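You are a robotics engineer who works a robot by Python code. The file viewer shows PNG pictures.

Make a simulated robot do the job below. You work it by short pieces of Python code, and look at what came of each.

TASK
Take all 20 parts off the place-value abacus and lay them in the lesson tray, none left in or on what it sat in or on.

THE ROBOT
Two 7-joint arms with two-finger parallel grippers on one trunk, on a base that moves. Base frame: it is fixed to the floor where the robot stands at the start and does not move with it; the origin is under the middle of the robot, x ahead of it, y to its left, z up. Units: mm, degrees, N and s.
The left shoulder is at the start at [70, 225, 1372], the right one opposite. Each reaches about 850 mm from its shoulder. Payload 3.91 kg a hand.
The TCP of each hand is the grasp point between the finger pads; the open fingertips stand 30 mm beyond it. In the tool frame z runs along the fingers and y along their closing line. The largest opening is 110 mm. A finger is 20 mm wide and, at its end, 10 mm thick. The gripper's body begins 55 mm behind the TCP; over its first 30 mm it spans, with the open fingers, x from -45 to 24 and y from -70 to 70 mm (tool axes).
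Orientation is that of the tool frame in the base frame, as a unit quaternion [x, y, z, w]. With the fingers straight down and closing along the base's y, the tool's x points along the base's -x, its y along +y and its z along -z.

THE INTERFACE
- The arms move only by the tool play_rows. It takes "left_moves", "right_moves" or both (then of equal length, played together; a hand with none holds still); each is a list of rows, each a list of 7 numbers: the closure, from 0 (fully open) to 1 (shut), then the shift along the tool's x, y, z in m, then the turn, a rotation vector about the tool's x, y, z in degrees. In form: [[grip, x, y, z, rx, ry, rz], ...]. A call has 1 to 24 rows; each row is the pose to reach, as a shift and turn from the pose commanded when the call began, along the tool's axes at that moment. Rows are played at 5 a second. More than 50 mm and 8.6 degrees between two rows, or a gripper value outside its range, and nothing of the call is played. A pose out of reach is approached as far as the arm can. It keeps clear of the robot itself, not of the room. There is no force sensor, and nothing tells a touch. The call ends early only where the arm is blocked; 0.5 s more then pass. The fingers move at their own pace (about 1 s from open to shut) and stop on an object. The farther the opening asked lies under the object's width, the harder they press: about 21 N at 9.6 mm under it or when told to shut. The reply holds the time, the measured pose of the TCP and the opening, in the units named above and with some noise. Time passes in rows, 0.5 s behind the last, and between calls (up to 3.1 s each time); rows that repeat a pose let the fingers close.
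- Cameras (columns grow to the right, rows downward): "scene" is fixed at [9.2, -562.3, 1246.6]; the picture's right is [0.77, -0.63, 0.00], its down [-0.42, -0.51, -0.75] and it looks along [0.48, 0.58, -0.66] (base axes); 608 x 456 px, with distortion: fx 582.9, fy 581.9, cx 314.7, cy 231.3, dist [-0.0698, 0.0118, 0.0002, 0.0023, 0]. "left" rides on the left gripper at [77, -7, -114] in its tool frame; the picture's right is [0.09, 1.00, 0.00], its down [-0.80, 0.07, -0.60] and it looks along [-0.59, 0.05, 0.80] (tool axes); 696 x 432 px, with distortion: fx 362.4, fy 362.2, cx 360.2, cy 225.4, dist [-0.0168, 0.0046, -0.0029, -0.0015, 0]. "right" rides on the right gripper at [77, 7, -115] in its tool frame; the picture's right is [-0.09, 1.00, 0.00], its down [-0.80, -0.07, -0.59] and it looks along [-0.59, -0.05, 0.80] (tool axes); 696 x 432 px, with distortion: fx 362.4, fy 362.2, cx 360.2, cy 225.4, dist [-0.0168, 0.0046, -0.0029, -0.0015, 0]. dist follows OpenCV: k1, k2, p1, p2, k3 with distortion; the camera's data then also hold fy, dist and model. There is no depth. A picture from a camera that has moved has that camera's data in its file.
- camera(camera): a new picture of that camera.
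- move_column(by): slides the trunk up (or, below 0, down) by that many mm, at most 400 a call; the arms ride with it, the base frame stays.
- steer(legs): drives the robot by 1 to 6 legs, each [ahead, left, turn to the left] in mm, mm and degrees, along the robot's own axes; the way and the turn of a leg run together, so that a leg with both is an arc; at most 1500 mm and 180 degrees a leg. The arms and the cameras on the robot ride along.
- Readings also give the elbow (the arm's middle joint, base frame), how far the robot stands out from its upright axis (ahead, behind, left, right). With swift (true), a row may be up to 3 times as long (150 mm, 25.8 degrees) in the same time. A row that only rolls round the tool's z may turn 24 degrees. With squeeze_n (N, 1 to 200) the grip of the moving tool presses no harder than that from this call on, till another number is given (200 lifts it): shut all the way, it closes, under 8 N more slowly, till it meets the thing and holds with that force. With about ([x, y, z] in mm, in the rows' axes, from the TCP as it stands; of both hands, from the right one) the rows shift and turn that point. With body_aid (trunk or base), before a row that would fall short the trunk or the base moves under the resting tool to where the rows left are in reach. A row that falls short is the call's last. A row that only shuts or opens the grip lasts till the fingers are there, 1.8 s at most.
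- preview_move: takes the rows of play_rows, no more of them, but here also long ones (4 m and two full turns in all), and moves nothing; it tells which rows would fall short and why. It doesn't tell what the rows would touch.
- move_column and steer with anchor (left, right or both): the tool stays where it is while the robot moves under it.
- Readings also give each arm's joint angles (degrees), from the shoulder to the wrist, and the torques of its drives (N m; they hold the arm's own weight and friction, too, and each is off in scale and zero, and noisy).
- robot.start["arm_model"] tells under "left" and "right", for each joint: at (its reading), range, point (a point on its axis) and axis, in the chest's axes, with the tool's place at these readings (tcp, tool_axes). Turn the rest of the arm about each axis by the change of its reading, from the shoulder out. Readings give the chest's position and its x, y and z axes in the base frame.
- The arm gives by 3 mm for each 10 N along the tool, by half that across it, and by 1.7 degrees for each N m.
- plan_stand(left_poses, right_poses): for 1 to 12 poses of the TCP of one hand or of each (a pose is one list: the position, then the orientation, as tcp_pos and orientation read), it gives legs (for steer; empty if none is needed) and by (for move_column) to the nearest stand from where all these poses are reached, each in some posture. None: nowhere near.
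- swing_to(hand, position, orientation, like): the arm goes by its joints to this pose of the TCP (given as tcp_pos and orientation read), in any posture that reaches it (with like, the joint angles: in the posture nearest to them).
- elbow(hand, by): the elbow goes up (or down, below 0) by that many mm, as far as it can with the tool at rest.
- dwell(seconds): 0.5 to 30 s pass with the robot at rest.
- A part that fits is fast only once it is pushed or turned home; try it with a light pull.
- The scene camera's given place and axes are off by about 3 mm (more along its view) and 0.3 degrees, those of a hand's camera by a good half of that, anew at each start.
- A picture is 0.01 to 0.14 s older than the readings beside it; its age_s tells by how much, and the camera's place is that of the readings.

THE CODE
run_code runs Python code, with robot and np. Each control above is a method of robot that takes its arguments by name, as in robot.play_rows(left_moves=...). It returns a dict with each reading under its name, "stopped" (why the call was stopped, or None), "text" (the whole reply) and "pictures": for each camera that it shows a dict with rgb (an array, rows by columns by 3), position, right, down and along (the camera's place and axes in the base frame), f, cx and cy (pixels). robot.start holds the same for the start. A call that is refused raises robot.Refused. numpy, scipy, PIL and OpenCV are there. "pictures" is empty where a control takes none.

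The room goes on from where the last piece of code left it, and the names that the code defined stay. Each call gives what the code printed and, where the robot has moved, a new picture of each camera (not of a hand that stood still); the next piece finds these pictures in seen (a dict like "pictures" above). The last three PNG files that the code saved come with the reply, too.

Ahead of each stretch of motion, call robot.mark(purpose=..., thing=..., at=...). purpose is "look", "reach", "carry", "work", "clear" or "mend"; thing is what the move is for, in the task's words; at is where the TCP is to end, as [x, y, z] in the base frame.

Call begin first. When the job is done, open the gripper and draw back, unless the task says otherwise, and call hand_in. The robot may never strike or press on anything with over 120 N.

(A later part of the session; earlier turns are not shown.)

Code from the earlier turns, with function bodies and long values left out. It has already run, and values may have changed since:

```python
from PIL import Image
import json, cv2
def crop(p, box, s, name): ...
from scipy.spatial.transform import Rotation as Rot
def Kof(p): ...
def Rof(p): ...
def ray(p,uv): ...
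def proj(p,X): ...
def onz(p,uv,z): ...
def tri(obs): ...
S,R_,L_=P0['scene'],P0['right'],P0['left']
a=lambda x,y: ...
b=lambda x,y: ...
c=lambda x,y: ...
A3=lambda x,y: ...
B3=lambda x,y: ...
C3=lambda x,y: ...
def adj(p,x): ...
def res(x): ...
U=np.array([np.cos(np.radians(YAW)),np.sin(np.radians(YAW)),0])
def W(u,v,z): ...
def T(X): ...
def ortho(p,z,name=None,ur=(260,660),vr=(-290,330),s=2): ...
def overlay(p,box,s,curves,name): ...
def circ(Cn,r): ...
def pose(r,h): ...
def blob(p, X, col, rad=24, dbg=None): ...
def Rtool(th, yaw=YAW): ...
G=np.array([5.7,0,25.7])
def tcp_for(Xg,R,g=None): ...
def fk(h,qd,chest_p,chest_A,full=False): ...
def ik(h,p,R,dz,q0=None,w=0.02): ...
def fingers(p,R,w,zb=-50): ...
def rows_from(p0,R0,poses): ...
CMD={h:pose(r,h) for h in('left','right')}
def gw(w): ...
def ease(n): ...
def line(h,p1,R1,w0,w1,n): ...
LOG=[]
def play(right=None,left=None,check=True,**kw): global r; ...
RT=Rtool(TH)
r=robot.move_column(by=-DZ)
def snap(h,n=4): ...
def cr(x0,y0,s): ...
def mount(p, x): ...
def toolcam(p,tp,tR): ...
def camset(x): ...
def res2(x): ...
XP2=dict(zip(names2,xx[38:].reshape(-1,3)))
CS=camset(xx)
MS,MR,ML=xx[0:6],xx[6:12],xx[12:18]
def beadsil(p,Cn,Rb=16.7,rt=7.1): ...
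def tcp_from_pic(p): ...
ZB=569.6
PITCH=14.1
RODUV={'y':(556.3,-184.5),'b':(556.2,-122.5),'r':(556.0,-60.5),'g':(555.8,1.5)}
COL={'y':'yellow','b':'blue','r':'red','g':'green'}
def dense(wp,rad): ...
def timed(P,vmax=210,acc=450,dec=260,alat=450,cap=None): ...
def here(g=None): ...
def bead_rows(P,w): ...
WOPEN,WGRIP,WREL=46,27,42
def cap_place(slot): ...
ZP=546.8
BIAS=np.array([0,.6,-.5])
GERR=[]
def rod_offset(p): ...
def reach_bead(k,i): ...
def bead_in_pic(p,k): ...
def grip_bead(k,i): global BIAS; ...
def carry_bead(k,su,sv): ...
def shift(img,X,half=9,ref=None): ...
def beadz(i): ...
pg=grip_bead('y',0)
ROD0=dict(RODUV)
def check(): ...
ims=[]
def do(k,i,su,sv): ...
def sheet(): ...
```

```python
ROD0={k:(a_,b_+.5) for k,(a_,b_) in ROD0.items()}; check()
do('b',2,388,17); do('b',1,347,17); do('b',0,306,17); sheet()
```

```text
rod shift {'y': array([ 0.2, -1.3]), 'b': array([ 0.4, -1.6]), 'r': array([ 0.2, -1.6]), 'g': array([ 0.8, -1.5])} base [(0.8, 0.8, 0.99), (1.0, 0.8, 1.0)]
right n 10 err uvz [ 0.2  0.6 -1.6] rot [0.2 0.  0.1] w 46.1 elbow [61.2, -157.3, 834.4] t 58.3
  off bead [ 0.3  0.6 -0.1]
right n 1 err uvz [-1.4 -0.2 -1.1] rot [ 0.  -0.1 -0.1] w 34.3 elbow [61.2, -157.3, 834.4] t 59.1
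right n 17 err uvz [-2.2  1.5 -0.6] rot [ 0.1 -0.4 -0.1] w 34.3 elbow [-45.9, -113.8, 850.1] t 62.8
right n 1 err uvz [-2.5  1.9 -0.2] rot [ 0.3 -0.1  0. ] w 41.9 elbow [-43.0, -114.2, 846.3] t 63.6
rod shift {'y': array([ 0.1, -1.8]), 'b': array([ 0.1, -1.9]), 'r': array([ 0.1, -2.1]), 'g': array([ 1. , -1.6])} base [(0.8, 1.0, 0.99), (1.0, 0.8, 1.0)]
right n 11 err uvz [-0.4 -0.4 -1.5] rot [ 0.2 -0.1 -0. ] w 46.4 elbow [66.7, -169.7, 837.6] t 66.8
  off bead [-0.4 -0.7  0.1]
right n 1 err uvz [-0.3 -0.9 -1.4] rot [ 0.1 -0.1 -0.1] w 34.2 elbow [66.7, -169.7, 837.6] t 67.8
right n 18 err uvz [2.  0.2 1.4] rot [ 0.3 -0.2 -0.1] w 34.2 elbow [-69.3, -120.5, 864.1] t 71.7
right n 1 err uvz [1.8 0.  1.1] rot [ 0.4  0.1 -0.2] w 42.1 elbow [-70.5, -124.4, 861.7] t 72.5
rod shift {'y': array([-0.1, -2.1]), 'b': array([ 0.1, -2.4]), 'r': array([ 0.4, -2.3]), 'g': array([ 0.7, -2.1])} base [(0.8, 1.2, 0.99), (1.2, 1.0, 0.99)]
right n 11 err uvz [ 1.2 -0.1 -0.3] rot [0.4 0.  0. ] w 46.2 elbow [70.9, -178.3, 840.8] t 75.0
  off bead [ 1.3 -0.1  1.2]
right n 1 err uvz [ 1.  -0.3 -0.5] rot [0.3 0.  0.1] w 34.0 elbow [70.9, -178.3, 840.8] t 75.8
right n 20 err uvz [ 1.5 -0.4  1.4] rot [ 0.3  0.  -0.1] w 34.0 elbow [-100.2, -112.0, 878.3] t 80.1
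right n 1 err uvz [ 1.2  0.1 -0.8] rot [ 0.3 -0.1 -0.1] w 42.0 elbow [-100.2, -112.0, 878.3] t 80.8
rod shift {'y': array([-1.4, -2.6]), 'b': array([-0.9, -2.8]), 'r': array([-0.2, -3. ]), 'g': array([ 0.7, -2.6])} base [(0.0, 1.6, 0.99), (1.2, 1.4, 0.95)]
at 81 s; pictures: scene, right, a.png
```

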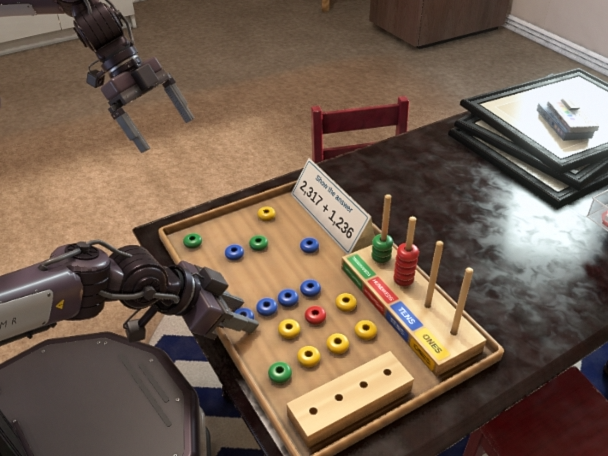

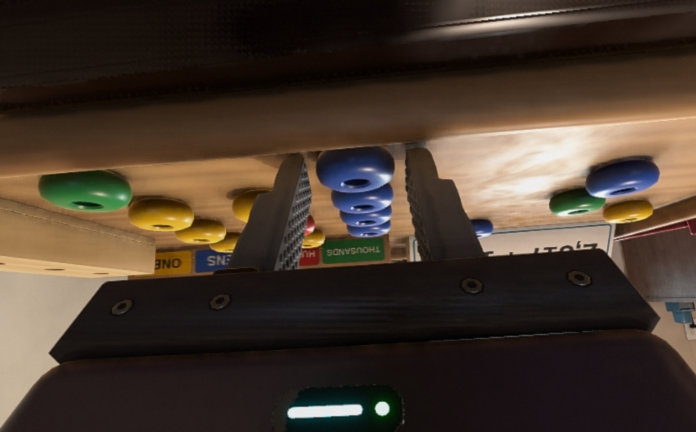

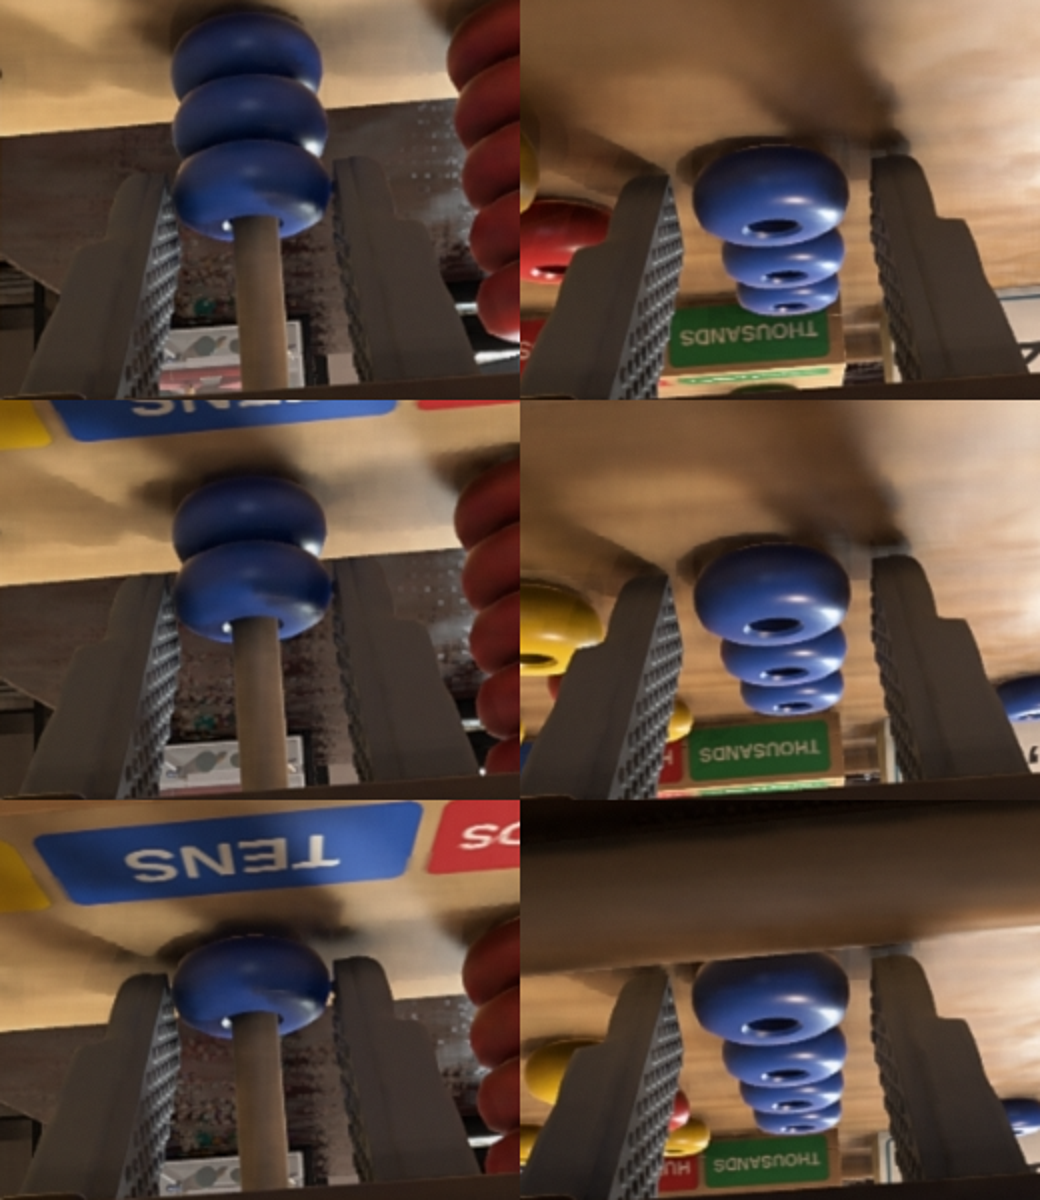

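```python
def scene(n=4): 
    p=snap('scene',n); return mount(p,MS)
Sn=scene(); ortho(Sn,549,'a.png')
for uv in[(309,245),(310,288),(288,298),(266,307),(346,302),(338,344),(289,329),(315,315),(365,329),(308,356),(280,373),(234,252),(258,243),(266,214),(192,241)]:
    X=onz(Sn,uv,547); c_=blob(Sn,X,'b',rad=19); print(uv,T(X),T(onz(Sn,c_,547)))
Ln=snap('left',3); crop(Ln,(150,0,520,280),3,'b.png')
for l in LOG[-12:]: print(l['time_s'],l['right_tcp_pos'],l['right_joint angles'],l['right_joint torques'],l['chest position'])
```

```text
(309, 245) [480.4 108.7 547. ] [481.1 109.9 547. ]
(310, 288) [428.7  17.1 547. ] [429.4  18.4 547. ]
(288, 298) [386.9  15.9 547. ] [387.2  18.1 547. ]
(266, 307) [347.3  16.7 547. ] [348.8  18.  547. ]
(346, 302) [462.8 -38.9 547. ] [462.  -39.9 547. ]
(338, 344) [ 406.4 -103.7  547. ] [ 405.  -103.6  547. ]
(289, 329) [357.2 -41.2 547. ] [356.1 -41.4 547. ]
(315, 315) [406.  -37.2 547. ] [405.7 -37.2 547. ]
(365, 329) [ 457.6 -100.5  547. ] [ 456.5 -103.1  547. ]
(308, 356) [ 356.6 -100.1  547. ] [ 356.  -101.9  547. ]
(280, 373) [ 306.9 -105.7  547. ] [ 307.2 -103.6  547. ]
(234, 252) [357.6 159.8 547. ] [357.8 161.2 547. ]
(258, 243) [404.6 159.6 547. ] [405.6 161.3 547. ]
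(266, 214) [454.3 225.4 547. ] [454.6 226.5 547. ]
(192, 241) [304.4 224.7 547. ] [305.6 227.  547. ]
58.3 [519.4, -203.1, 627.6] [-5.0, 16.6, 4.6, 84.4, -12.2, -39.1, 22.9] [8.06, 3.43, 2.42, 8.95, 0.43, 0.7, 0.04] [-29.5, 155.7, 1126.1]
59.1 [517.7, -203.7, 628.1] [-5.2, 16.7, 4.5, 84.6, -12.0, -39.1, 22.8] [7.68, 3.24, 2.27, 8.6, 0.32, 0.64, 0.01] [-29.6, 155.7, 1126.1]
62.8 [371.4, -37.5, 569.1] [-26.3, 9.5, -19.6, 96.5, 22.9, -29.9, 11.7] [1.11, -2.05, -0.1, 6.0, 0.13, 0.11, 0.07] [-29.8, 156.4, 1125.7]
63.6 [371.2, -37.0, 569.5] [-26.4, 9.5, -19.4, 96.5, 22.5, -30.0, 12.0] [0.97, -0.96, 0.85, 6.99, 0.37, 0.25, 0.08] [-29.5, 156.6, 1125.6]
66.8 [518.2, -204.5, 613.7] [-4.6, 19.4, 0.8, 81.8, -10.8, -36.3, 26.3] [8.69, 3.95, 3.14, 8.38, 0.47, 0.63, 0.04] [-30.4, 155.1, 1124.9]
67.8 [518.2, -205.0, 613.8] [-4.6, 19.4, 0.8, 81.8, -10.8, -36.3, 26.2] [8.75, 3.89, 2.85, 8.43, 0.5, 0.69, 0.02] [-30.4, 155.1, 1124.9]
71.7 [334.8, -33.2, 571.1] [-31.7, 11.2, -22.1, 99.8, 26.1, -27.6, 12.1] [-0.15, -1.03, 0.17, 7.48, 0.07, 0.51, 0.07] [-31.3, 155.4, 1126.4]
72.5 [334.6, -33.4, 570.8] [-31.7, 11.3, -21.9, 99.9, 25.6, -28.1, 12.4] [-0.23, -1.48, -0.1, 7.64, 0.24, 0.79, 0.08] [-31.2, 155.4, 1126.4]
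75.0 [519.9, -204.7, 601.1] [-3.6, 21.5, -2.3, 79.0, -10.2, -34.1, 29.0] [7.9, 4.06, 3.18, 8.71, 0.59, 0.58, 0.03] [-29.4, 154.7, 1125.4]
75.8 [519.7, -204.9, 600.9] [-3.6, 21.5, -2.4, 79.0, -10.1, -34.0, 28.9] [8.58, 4.91, 3.22, 8.25, 0.49, 0.69, 0.02] [-29.5, 154.7, 1125.4]
80.1 [293.7, -27.6, 571.1] [-38.5, 10.2, -22.0, 103.1, 27.4, -24.0, 9.8] [-2.53, -1.81, -0.7, 7.17, 0.05, 0.51, 0.07] [-32.2, 155.5, 1124.7]
80.8 [293.5, -27.1, 568.9] [-38.5, 10.1, -22.1, 102.9, 27.6, -23.7, 9.8] [-0.78, -1.88, 0.1, 7.25, 0.28, 0.49, 0.04] [-32.1, 155.7, 1124.5]
at 81 s; pictures: a.png, b.png
```

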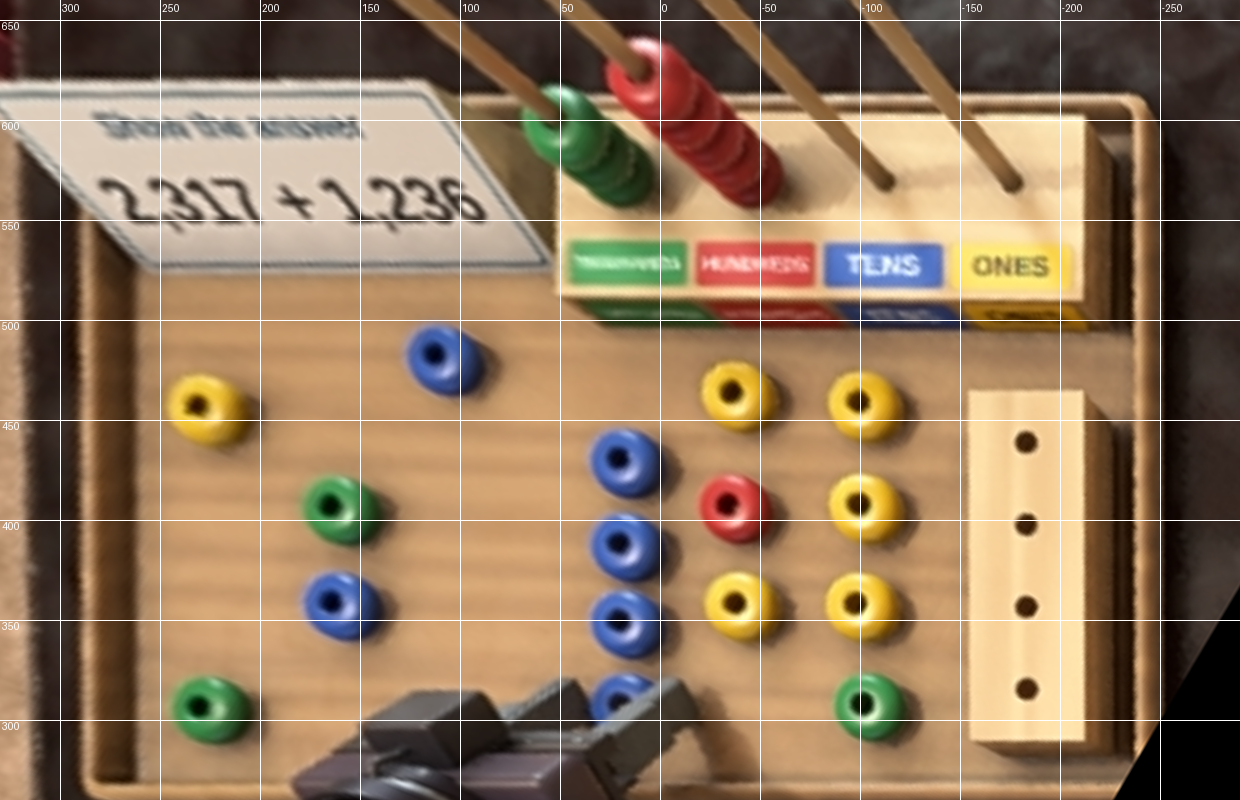

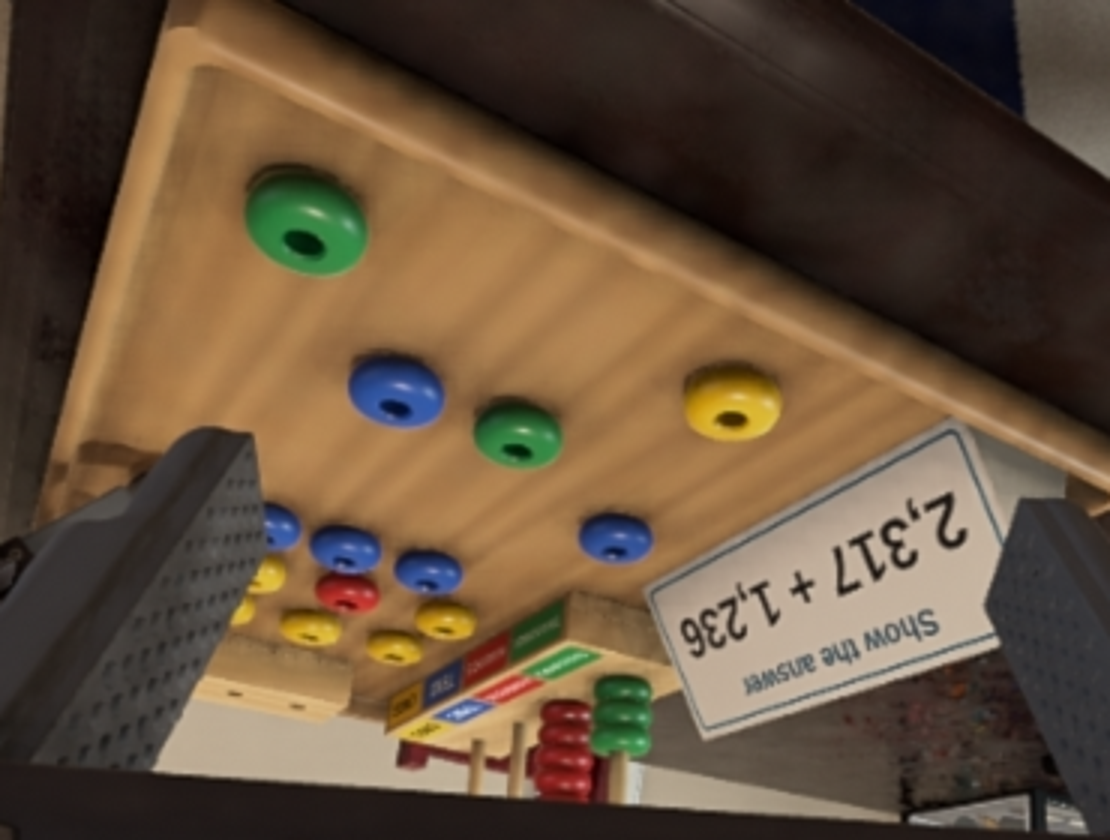

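```python
ROD0={k:(a_,b_+.4) for k,(a_,b_) in ROD0.items()}; check()
SC=[]
def do(k,i,su,sv):
    reach_bead(k,i); pg=grip_bead(k,i); SC.append(robot.camera(camera='left')['pictures']['left']['rgb']); carry_bead(k,su,sv)
    p2=robot.camera(camera='right')['pictures']['right']
    ims.append(np.hstack([pg['rgb'][70:270,230:490],p2['rgb'][70:270,230:490]])); check()
do('r',4,470,17); do('r',3,306,-41); do('r',2,306,162); sheet()
```

```text
rod shift {'y': array([-1.4, -2.6]), 'b': array([-0.9, -2.8]), 'r': array([-0.2, -3. ]), 'g': array([ 0.7, -2.6])} base [(0.0, 1.6, 0.99), (1.2, 1.4, 0.95)]
right n 12 err uvz [ 0.6 -1.2 -2.5] rot [ 0.1 -0.2 -0.1] w 46.3 elbow [67.0, -146.0, 828.3] t 83.7
  off bead [ 0.4 -1.3 -1.4]
right n 1 err uvz [ 1.4 -0.3 -0.5] rot [ 0.3  0.3 -0. ] w 34.0 elbow [67.0, -142.7, 829.0] t 84.4
right n 14 err uvz [ 0.5  1.1 -0. ] rot [ 0.3  0.  -0.2] w 34.0 elbow [31.4, -132.3, 829.6] t 87.5
right n 1 err uvz [ 0.4  0.6 -0.4] rot [ 0.2 -0.1 -0. ] w 42.3 elbow [31.4, -132.3, 829.6] t 88.2
rod shift {'y': array([-1.4, -2.6]), 'b': array([-0.7, -2.9]), 'r': array([-0.2, -3. ]), 'g': array([ 1. , -2.8])} base [(0.2, 1.8, 0.99), (1.4, 1.6, 0.95)]
right n 9 err uvz [ 0.9  0.3 -2. ] rot [ 0.2 -0.1  0.1] w 46.3 elbow [72.3, -163.4, 836.0] t 90.3
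  off bead [ 0.4  0.7 -0.4]
right n 1 err uvz [ 0.9 -0.3 -2.3] rot [ 0.2 -0.1  0.2] w 34.2 elbow [69.8, -163.1, 837.8] t 91.3
right n 17 err uvz [ 1.5 -0.1 -1. ] rot [ 0.3 -0.1  0.1] w 34.2 elbow [-102.2, -170.2, 893.5] t 95.0
right n 1 err uvz [ 1.3  0.1 -0.8] rot [ 0.2 -0.2  0.1] w 42.1 elbow [-102.2, -170.2, 893.5] t 95.8
rod shift {'y': array([-1.4, -2.6]), 'b': array([-0.9, -2.8]), 'r': array([-0.4, -2.8]), 'g': array([ 0.7, -2.6])} base [(0.2, 1.6, 0.99), (1.2, 1.4, 0.96)]
right n 11 err uvz [ 0.6 -0.7 -0.5] rot [ 0.2 -0.1 -0. ] w 46.1 elbow [73.8, -166.8, 836.2] t 98.5
  off bead [ 0.  -0.5  1.2]
right n 1 err uvz [-0.3  0.3 -0.9] rot [ 0.3 -0.1  0.1] w 34.4 elbow [73.8, -166.8, 836.2] t 99.2
right n 20 err uvz [-0.1  0.6  0.1] rot [ 0.3  0.2 -0. ] w 34.4 elbow [11.2, -103.1, 828.6] t 103.5
right n 1 err uvz [0.7 2.  1.4] rot [ 0.2  0.2 -0.2] w 41.9 elbow [13.6, -99.3, 828.2] t 104.8
rod shift {'y': array([-1.1, -2.4]), 'b': array([-0.9, -2.8]), 'r': array([-0.4, -2.8]), 'g': array([ 0.4, -2.5])} base [(0.2, 1.6, 0.99), (1.2, 1.4, 0.95)]
at 105 s; pictures: scene, right, a.png
```

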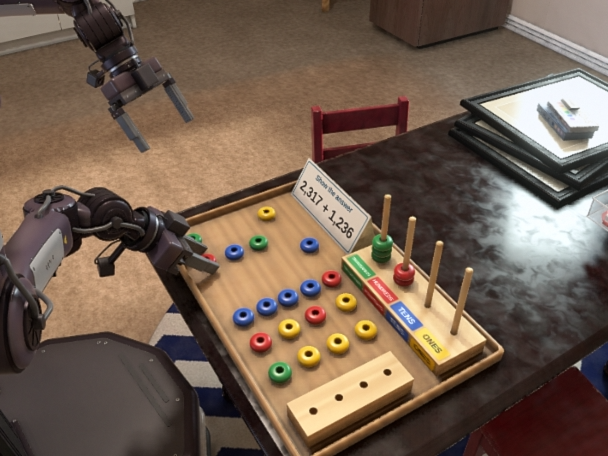

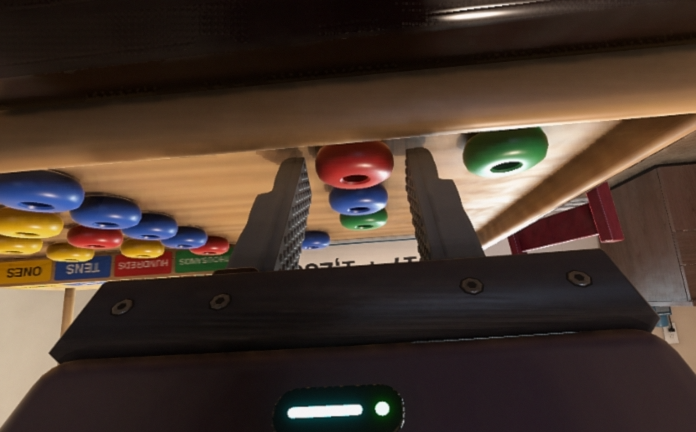

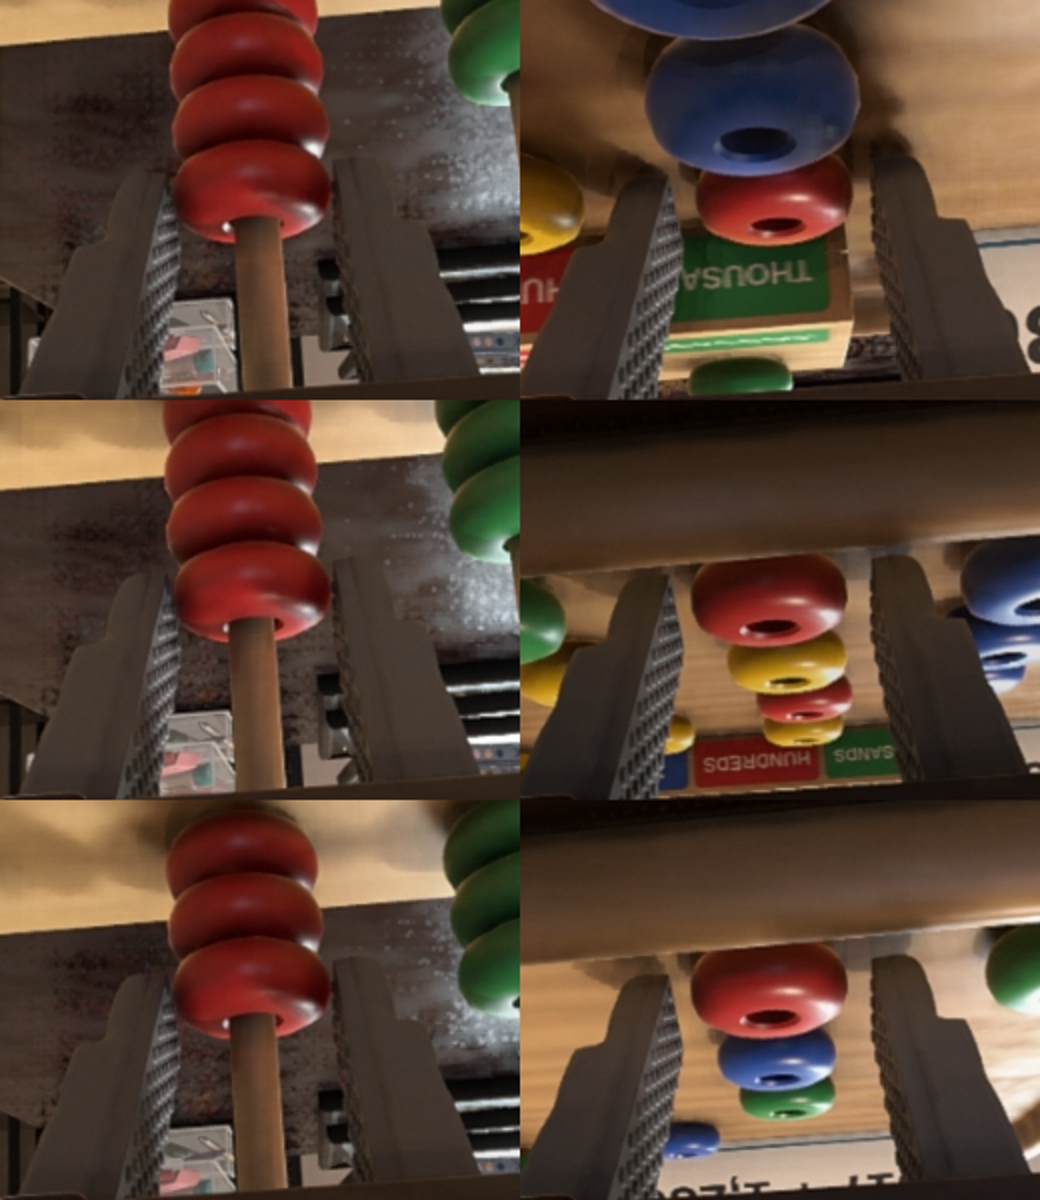

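```python
def prev(lst):
    return robot.preview_move(right_moves=rows_from(*CMD['right'],[(.6,tcp_for(W(*x),RT),RT) for x in lst]))['text']
seq=[]
for k,su,sv in[('r',498,168),('r',455,166),('g',500,222),('g',405,222),('g',356,222)]:
    seq+=[(*RODUV[k],585),(*RODUV[k],730),(su,sv,590),(su,sv,547)]
t=prev(seq); print(t)
do('r',1,498,168); do('r',0,455,166); sheet()
```

```text
every row is in reach
right n 13 err uvz [ 2.3  1.2 -1.7] rot [0.2 0.3 0.1] w 46.2 elbow [93.4, -208.4, 859.1] t 108.6
  off bead [ 1.6  1.5 -0.5]
right n 1 err uvz [ 2.1  1.  -1.6] rot [0.1 0.  0. ] w 34.4 elbow [93.1, -212.1, 858.4] t 109.4
right n 18 err uvz [-0.5  1.4 -0.6] rot [0.2 0.  0.2] w 34.4 elbow [166.6, -117.3, 841.7] t 113.3
right n 1 err uvz [-1.2  1.  -0.3] rot [0.3 0.4 0.1] w 42.1 elbow [168.2, -116.4, 837.1] t 114.1
rod shift {'y': array([-1.3, -1.8]), 'b': array([-1.4, -2. ]), 'r': array([-0.9, -2. ]), 'g': array([-0.6, -1.8])} base [(-0.2, 1.4, 0.99), (0.8, 1.0, 0.96)]
right n 12 err uvz [ 0.2 -0.2  0.1] rot [0.2 0.2 0.3] w 46.2 elbow [121.4, -250.4, 886.9] t 117.0
  off bead [-1.1 -0.3  1.5]
right n 1 err uvz [-0.2  0.3  0. ] rot [0.2 0.  0.1] w 34.4 elbow [121.4, -250.4, 886.9] t 117.7
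right n 18 err uvz [-0.3 -1.4  1.1] rot [ 0.1 -0.2 -0.2] w 34.4 elbow [181.5, -153.2, 855.3] t 121.6
right n 1 err uvz [-2.2 -1.9 -0.5] rot [ 0.1 -0.1 -0.2] w 42.4 elbow [180.7, -149.9, 853.7] t 122.3
rod shift {'y': array([-1.5, -1.7]), 'b': array([-1.4, -2. ]), 'r': array([-1.2, -1.9]), 'g': array([-0.6, -1.8])} base [(-0.2, 1.4, 0.99), (0.8, 1.0, 0.95)]
at 122 s; pictures: scene, right, a.png
```

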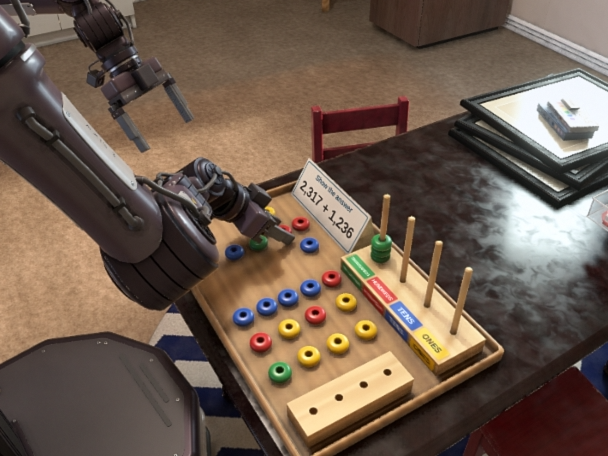

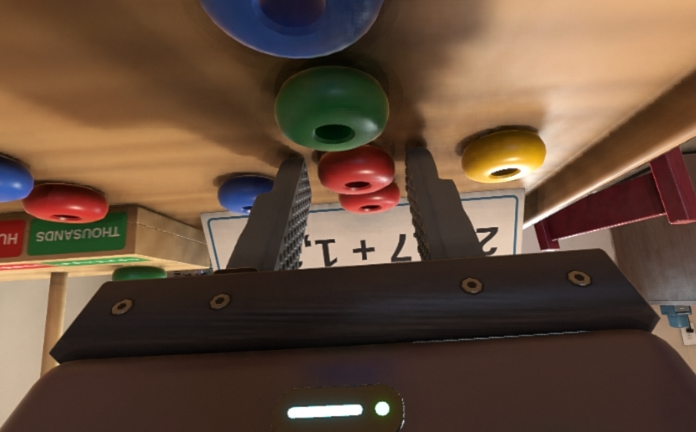

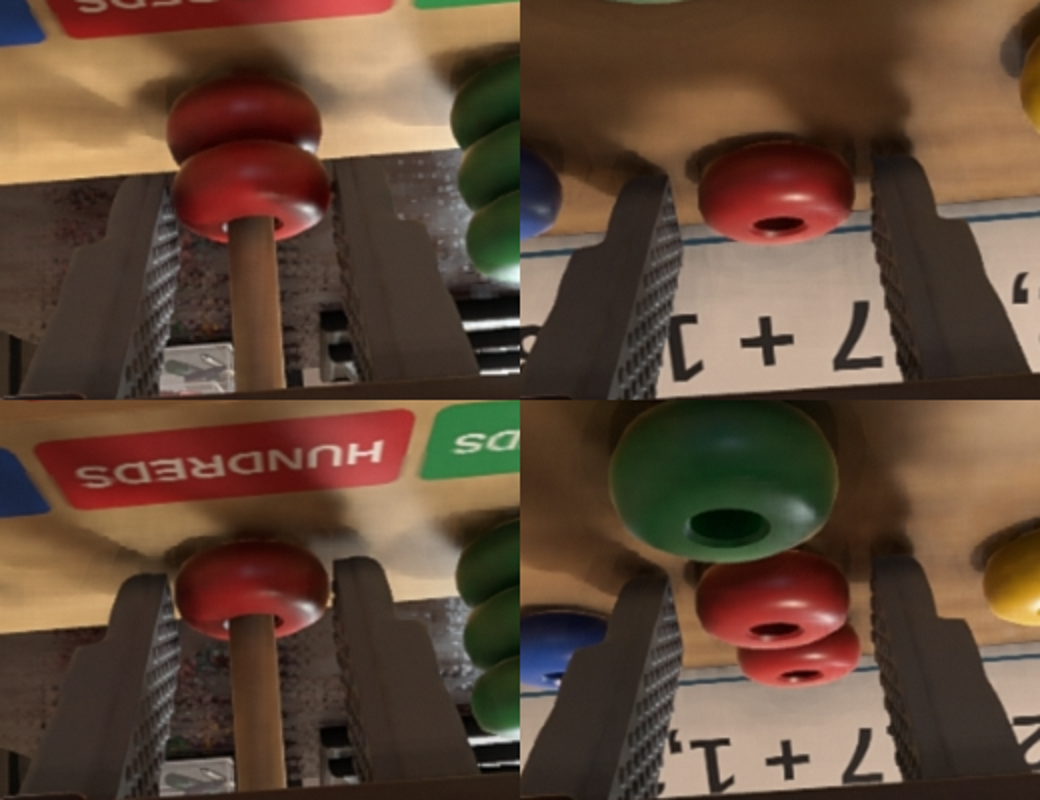

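```python
do('g',2,499,224); do('g',1,405,224); do('g',0,356,224); sheet()
```

```text
right n 11 err uvz [-1.1  0.5 -1.8] rot [0.1 0.  0.1] w 46.1 elbow [164.0, -253.9, 899.3] t 124.8
  off bead [-1.9  0.4 -0.8]
right n 1 err uvz [-1.1  0.7 -1.6] rot [ 0.2  0.2 -0.3] w 33.9 elbow [159.8, -253.4, 899.3] t 125.6
right n 17 err uvz [1.1 0.2 1.3] rot [ 0.2  0.3 -0.2] w 33.9 elbow [238.4, -97.3, 874.0] t 130.2
right n 1 err uvz [ 1.3 -1.1  1.3] rot [-0.   0.2  0.1] w 42.2 elbow [238.4, -97.3, 874.0] t 130.9
rod shift {'y': array([-1.3, -1.4]), 'b': array([-1.3, -1.5]), 'r': array([-1.2, -1.9]), 'g': array([-0.3, -1.4])} base [(-0.2, 1.2, 0.99), (0.8, 1.0, 0.95)]
right n 12 err uvz [ 1.9  0.3 -0.4] rot [ 0.3 -0.2  0.1] w 46.3 elbow [201.2, -261.4, 930.2] t 133.7
  off bead [1.8 0.2 0.8]
right n 1 err uvz [-0.3  0.3  0.3] rot [ 0.4  0.  -0.1] w 34.2 elbow [201.2, -261.4, 930.2] t 134.5
right n 19 err uvz [ 2.4 -0.5  1.6] rot [ 0.3 -0.2 -0.1] w 34.2 elbow [256.5, -118.9, 892.9] t 138.7
right n 1 err uvz [ 1.2  0.4 -0.5] rot [-0.1  0.2 -0.3] w 42.0 elbow [253.6, -115.2, 891.6] t 139.9
rod shift {'y': array([-1.3, -0.9]), 'b': array([-1.1, -1.2]), 'r': array([-0.8, -1. ]), 'g': array([-0.6, -0.7])} base [(-0.4, 1.0, 0.99), (0.4, 0.6, 0.96)]
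right n 12 err uvz [-0.6 -0.3 -1.1] rot [ 0.1 -0.1 -0.3] w 46.4 elbow [247.9, -260.0, 969.3] t 143.4
  off bead [-1.4 -0.7 -0.1]
right n 1 err uvz [-0.9 -0.3 -1.2] rot [ 0.1  0.1 -0.3] w 34.1 elbow [247.9, -260.0, 969.3] t 144.1
right n 20 err uvz [ 1.6 -0.2 -0.1] rot [ 0.1  0.  -0.1] w 34.1 elbow [282.1, -104.3, 910.6] t 148.6
right n 1 err uvz [ 0.8 -1.3 -0.6] rot [ 0.3  0.3 -0.1] w 42.3 elbow [281.4, -103.5, 906.4] t 149.9
rod shift {'y': array([-1.5, -0.8]), 'b': array([-1.3, -1.1]), 'r': array([-1.1, -0.9]), 'g': array([-1.1, -1. ])} base [(-0.4, 1.0, 0.99), (0.4, 0.6, 0.96)]
at 150 s; pictures: scene, right, a.png
```

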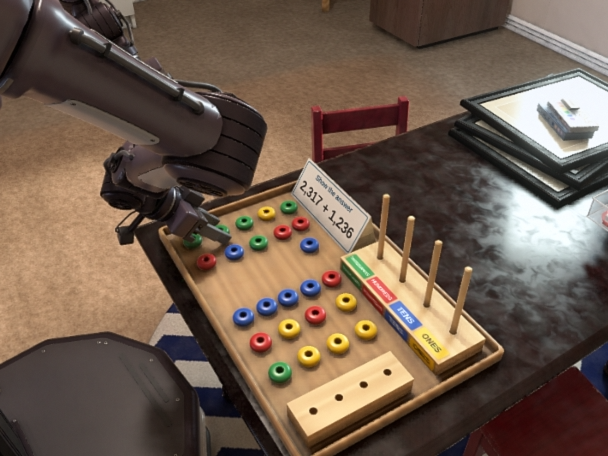

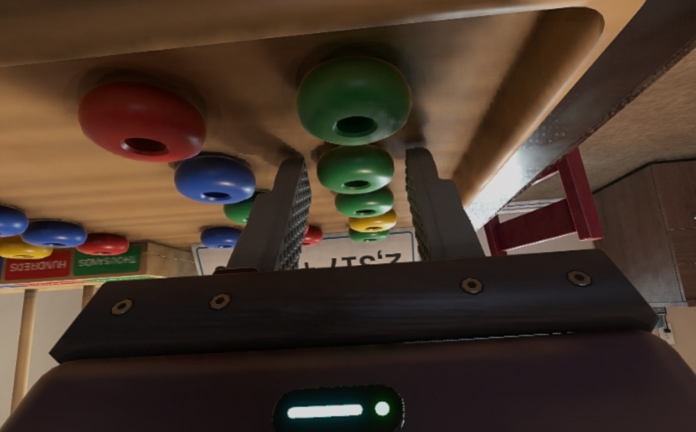

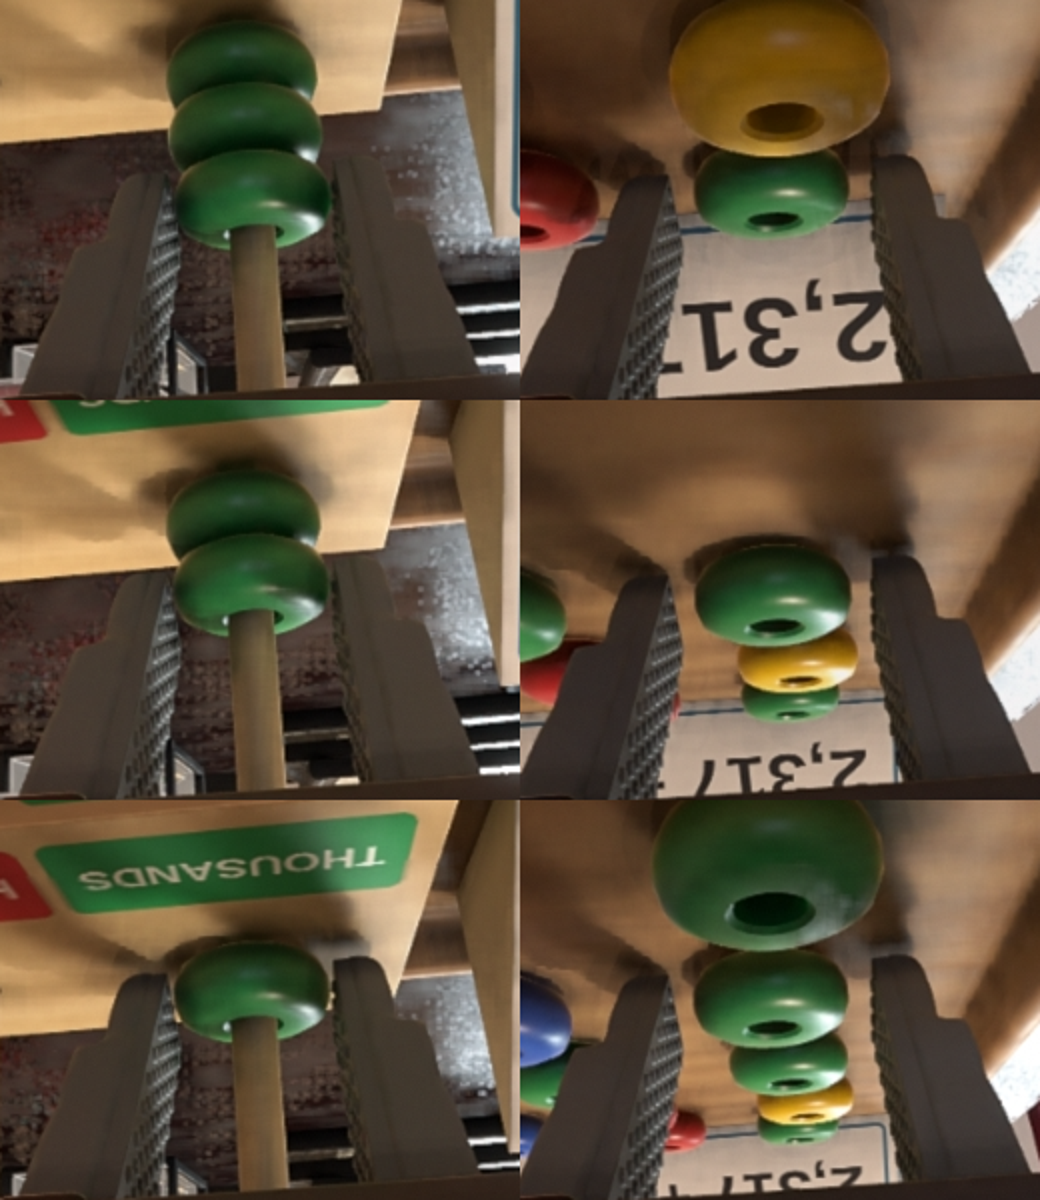

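```python
def timed(P,vmax=205,acc=450,dec=260,alat=450,cap=None):
    ds=np.linalg.norm(np.diff(P,axis=0),axis=1); s=np.r_[0,np.cumsum(ds)]
    tn=np.diff(P,axis=0)/ds[:,None]; k=np.r_[0,np.linalg.norm(np.diff(tn,axis=0),axis=1)/(.5*(ds[1:]+ds[:-1])),0]
    v=np.minimum(vmax,np.sqrt(alat/np.maximum(k,1e-6)))
    if cap: v=np.minimum(v,[cap(p) for p in P])
    v[0]=v[-1]=0
    for i in range(1,len(v)): v[i]=min(v[i],np.sqrt(v[i-1]**2+2*acc*ds[i-1]))
    for i in range(len(v)-2,-1,-1): v[i]=min(v[i],np.sqrt(v[i+1]**2+2*dec*ds[i]))
    t=np.r_[0,np.cumsum(2*ds/(v[1:]+v[:-1]))]; n=int(np.ceil(t[-1]/.2)); tt=np.arange(1,n+1)/n*t[-1]
    return np.c_[[np.interp(tt,t,P[:,j]) for j in range(P.shape[1])]].T
GR=np.array([0,0,25.5]); KD=5.; THR=85; ZR=680
def p4(u,v,z,th): return np.array([u,v,z,th*KD],float)
def rod_rows(P,ws):
    ws=np.broadcast_to(ws,len(P)); return [(gw(w),tcp_for(W(*x[:3]),Rtool(x[3]/KD),GR),Rtool(x[3]/KD)) for x,w in zip(P,ws)]
print(r['right_joint angles'])
seq=[]
for k,sv in zip('grby',(130,105,81,56)):
    seq+=[p4(*RODUV[k],ZR,THR),p4(*RODUV[k],ZR+40,THR),p4(430,sv,546,THR-90)]
for n in(3,6):
    print(robot.preview_move(right_moves=rows_from(*CMD['right'],rod_rows(seq[:n],20)))['text'])
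print(robot.preview_move(right_moves=rows_from(*CMD['right'],rod_rows(seq[6:],20)))['text'])
Sn=scene(); ortho(Sn,547,'a.png'); crop(Sn,(335,185,500,375),5,'b.png')
```

```text
[46.4, 9.9, -114.5, 80.0, -13.8, -72.8, 134.0]
every row is in reach
every row is in reach
every row is in reach
at 150 s; pictures: scene, a.png, b.png
```

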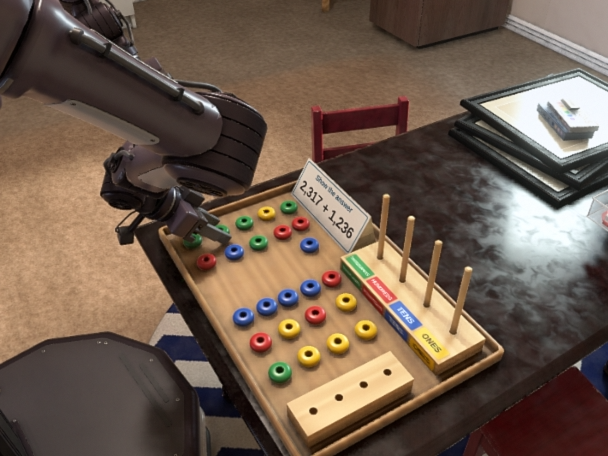

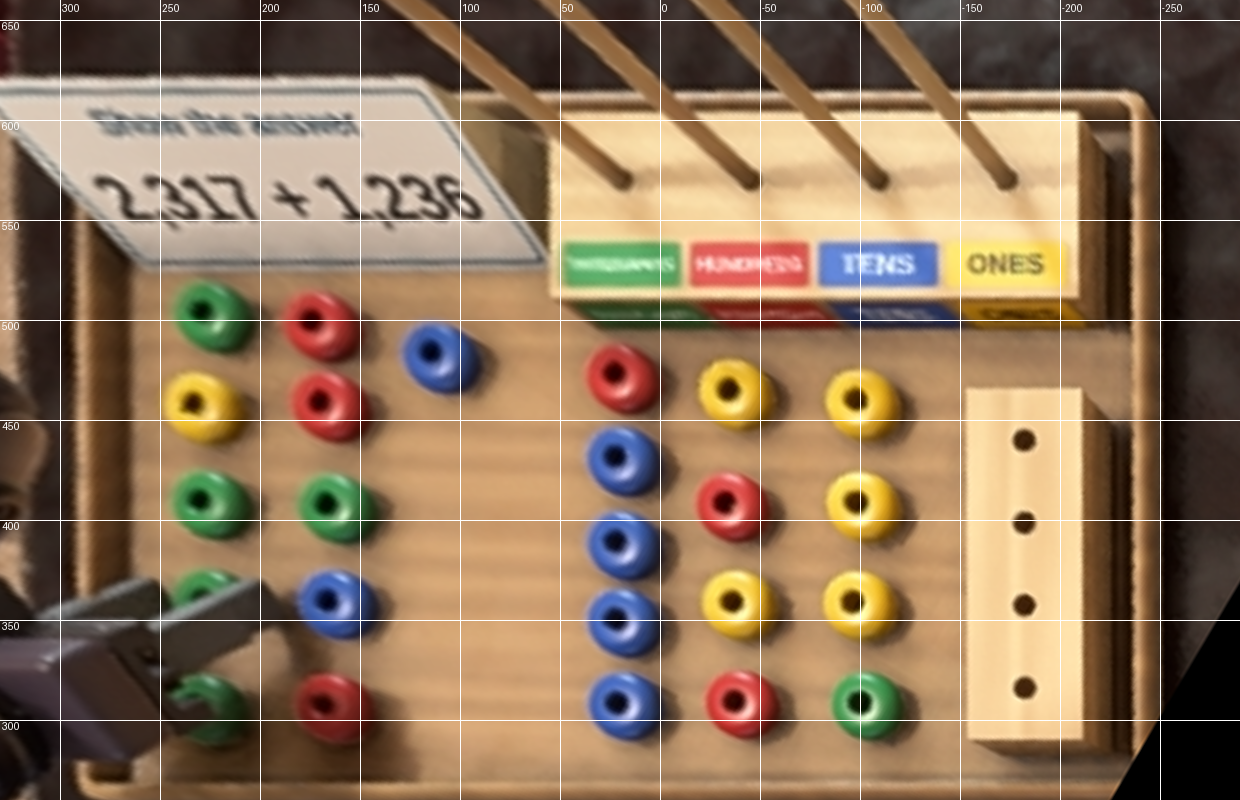

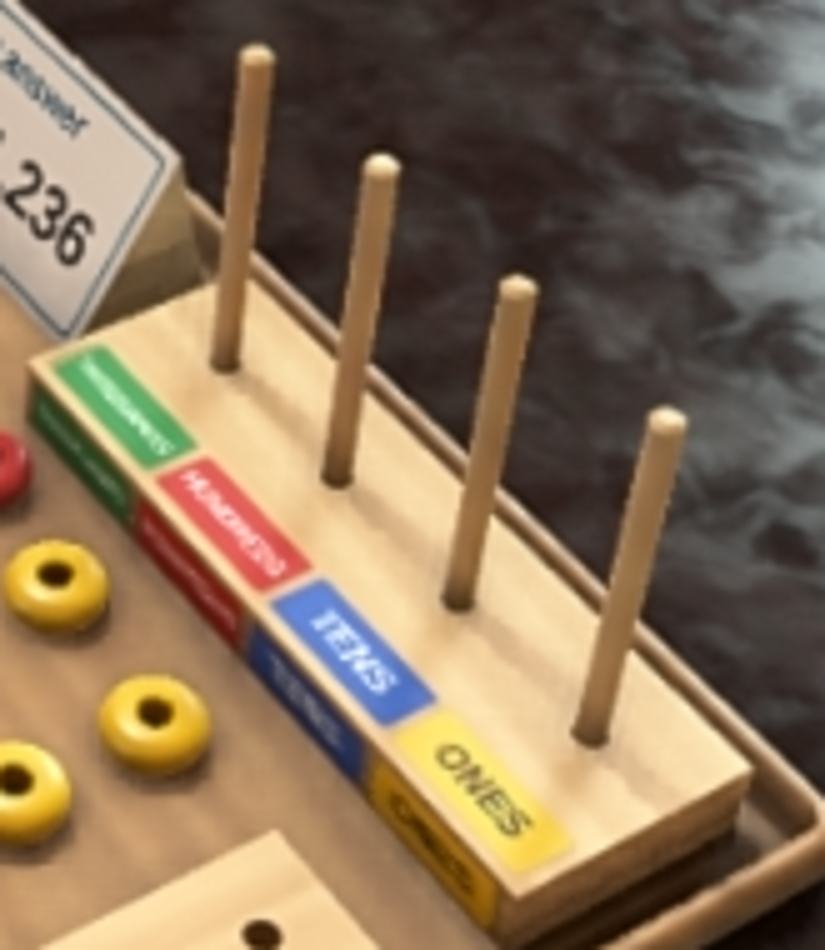

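```python
def here4():
    p,R=CMD['right']; zt=R.apply([0,0,1]); th=np.degrees(np.arctan2(zt@U,-zt[2])); return np.r_[here(GR),th*KD]
WR=24
def reach_rod(k,w0):
    h=here4(); tgt=p4(*(np.array(RODUV[k])-BIAS[:2]),ZR,THR)
    wp=[h,h+[0,0,42,0],tgt+[-48,0,0,0],tgt]
    P=timed(dense(wp,[(26,50),(50,26)]),cap=lambda p:40+2.8*np.linalg.norm(p-tgt))
    ws=np.interp(np.arange(len(P)),[0,2,5],[w0,w0,WR]); rows=rod_rows(P,ws)
    robot.mark(purpose='reach',thing=NAME[k]+' rod of the abacus',at=rows[-1][1].tolist())
    play(right=rows)
    p,R=pose(r,'right'); print('  off rod',T(p+R.apply(GR))-np.r_[RODUV[k],ZR],r['right_joint angles'])
NAME={'g':'thousands','r':'hundreds','b':'tens','y':'ones'}
reach_rod('g',WREL)
pR=mount(robot.camera(camera='right')['pictures']['right'],MR)
u,v=RODUV['g']
overlay(pR,(230,0,500,270),4,[np.array([W(u,v+s*5,570),W(u,v+s*5,703)]) for s in(-1,1)]+fingers(*pose(r,'right'),26,0),'a.png')
```

```text
right n 15 err uvz [ 0.8 -0.4 -1.7] rot [ 0.3  0.4 -0. ] w 24.6 elbow [137.8, -216.4, 869.9] t 156.3
  off rod [ 0.4 -0.5 -1.9] [13.9, 32.7, -70.2, 74.9, 61.6, -15.6, 47.3]
at 156 s; pictures: scene, right, a.png
```

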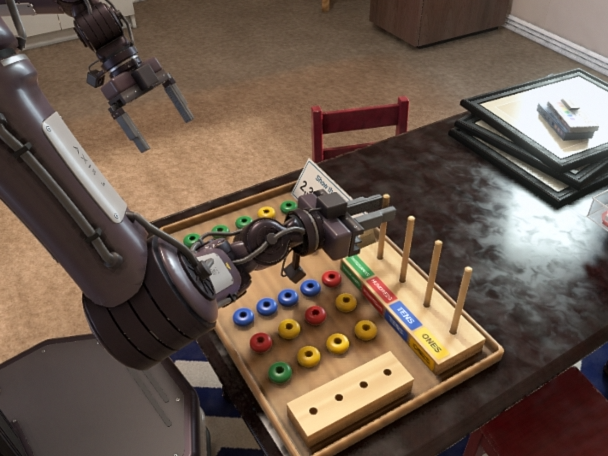

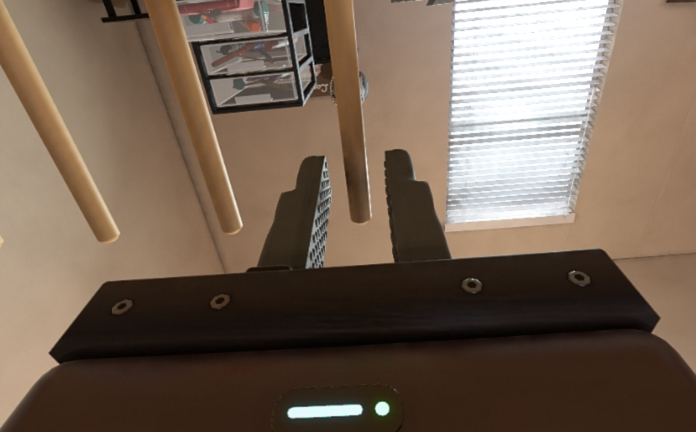

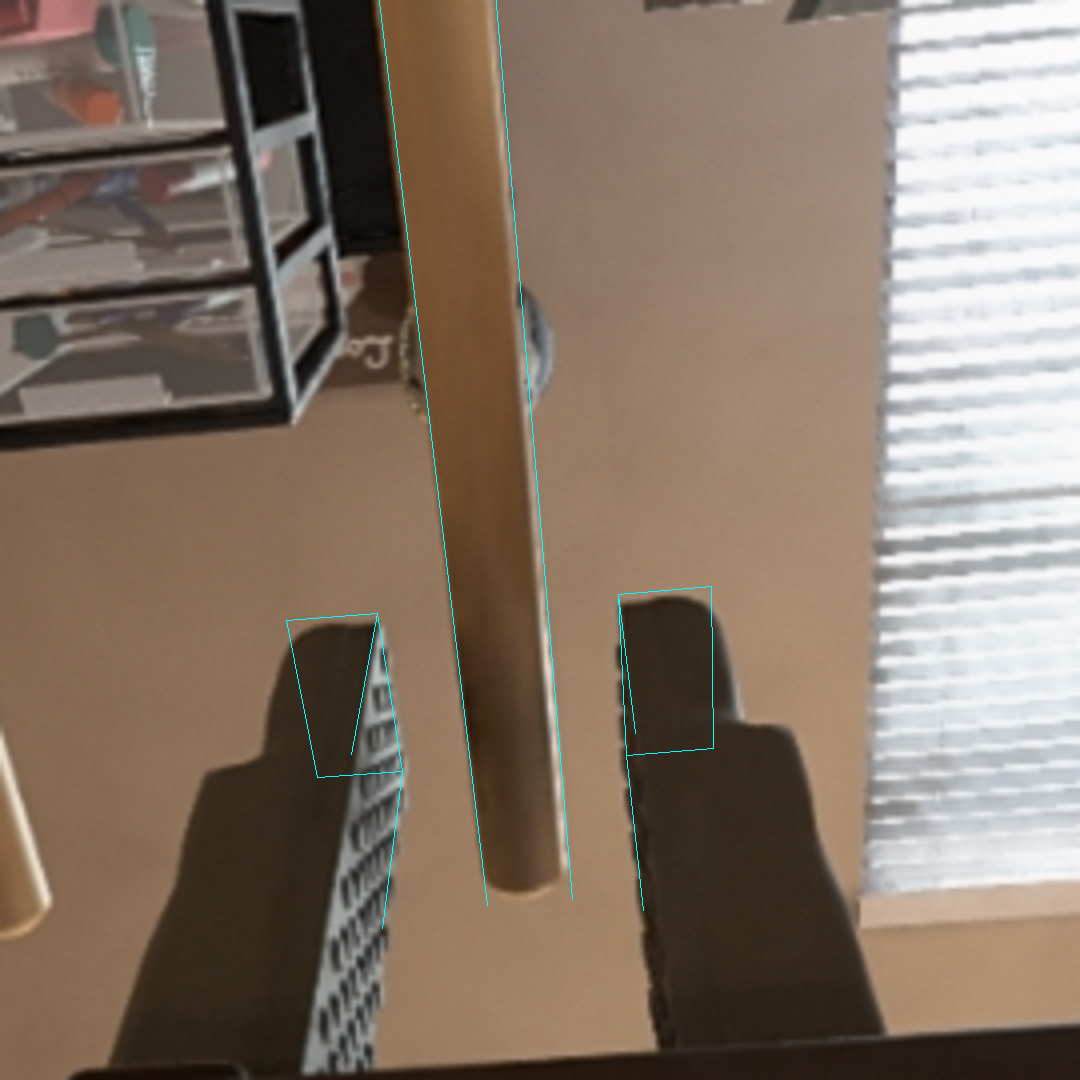

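```python
Sb=scene(2); Lb=snap('left',2)
h=here4()
play(right=rod_rows([h],0),check=False); print(r['right_joint torques'])
P=[h+[0,0,d,0] for d in(2,5,8)]; rows=rod_rows(P,0)
robot.mark(purpose='work',thing='thousands rod: pull it out of the base',at=rows[-1][1].tolist())
play(right=rows); print(r['right_joint torques'])
Sa=scene(2); La=snap('left',2)
print([shift(Sa['rgb'],XP2[n],ref=Sb['rgb'],half=7) for n in('rody','rodb','rodr','bnr','bfr','bnl')])
def side(p1,p2,box,s,name):
    x0,y0,x1,y1=box; im=Image.fromarray(np.hstack([p1['rgb'][y0:y1,x0:x1],p2['rgb'][y0:y1,x0:x1]])); im.resize((im.width*s,im.height*s),Image.BICUBIC).save(name)
side(Sb,Sa,(330,180,500,380),4,'a.png'); side(Lb,La,(260,170,400,275),5,'b.png')
```

```text
right n 1 err uvz [ 0.3 -0.3 -1.6] rot [ 0.3  0.3 -0.2] w 8.8 elbow [140.8, -214.8, 868.1] t 157.3
[9.2, 1.11, 4.05, 5.36, 1.29, 0.84, 0.02]
right n 3 err uvz [-0.5  0.3 -2. ] rot [ 0.9  0.6 -0.3] w 9.0 elbow [137.1, -221.0, 870.7] t 158.4
[11.51, 2.35, 5.45, 6.58, 1.91, 1.43, -0.31]
[(0.6, 0.2, 1.0), (0.6, -1.0, 0.99), (0.4, -2.0, 0.99), (-1.2, -1.4, 1.0), (-1.4, -1.4, 0.99), (-0.8, -3.4, 0.98)]
at 158 s; pictures: scene, right, a.png, b.png
```

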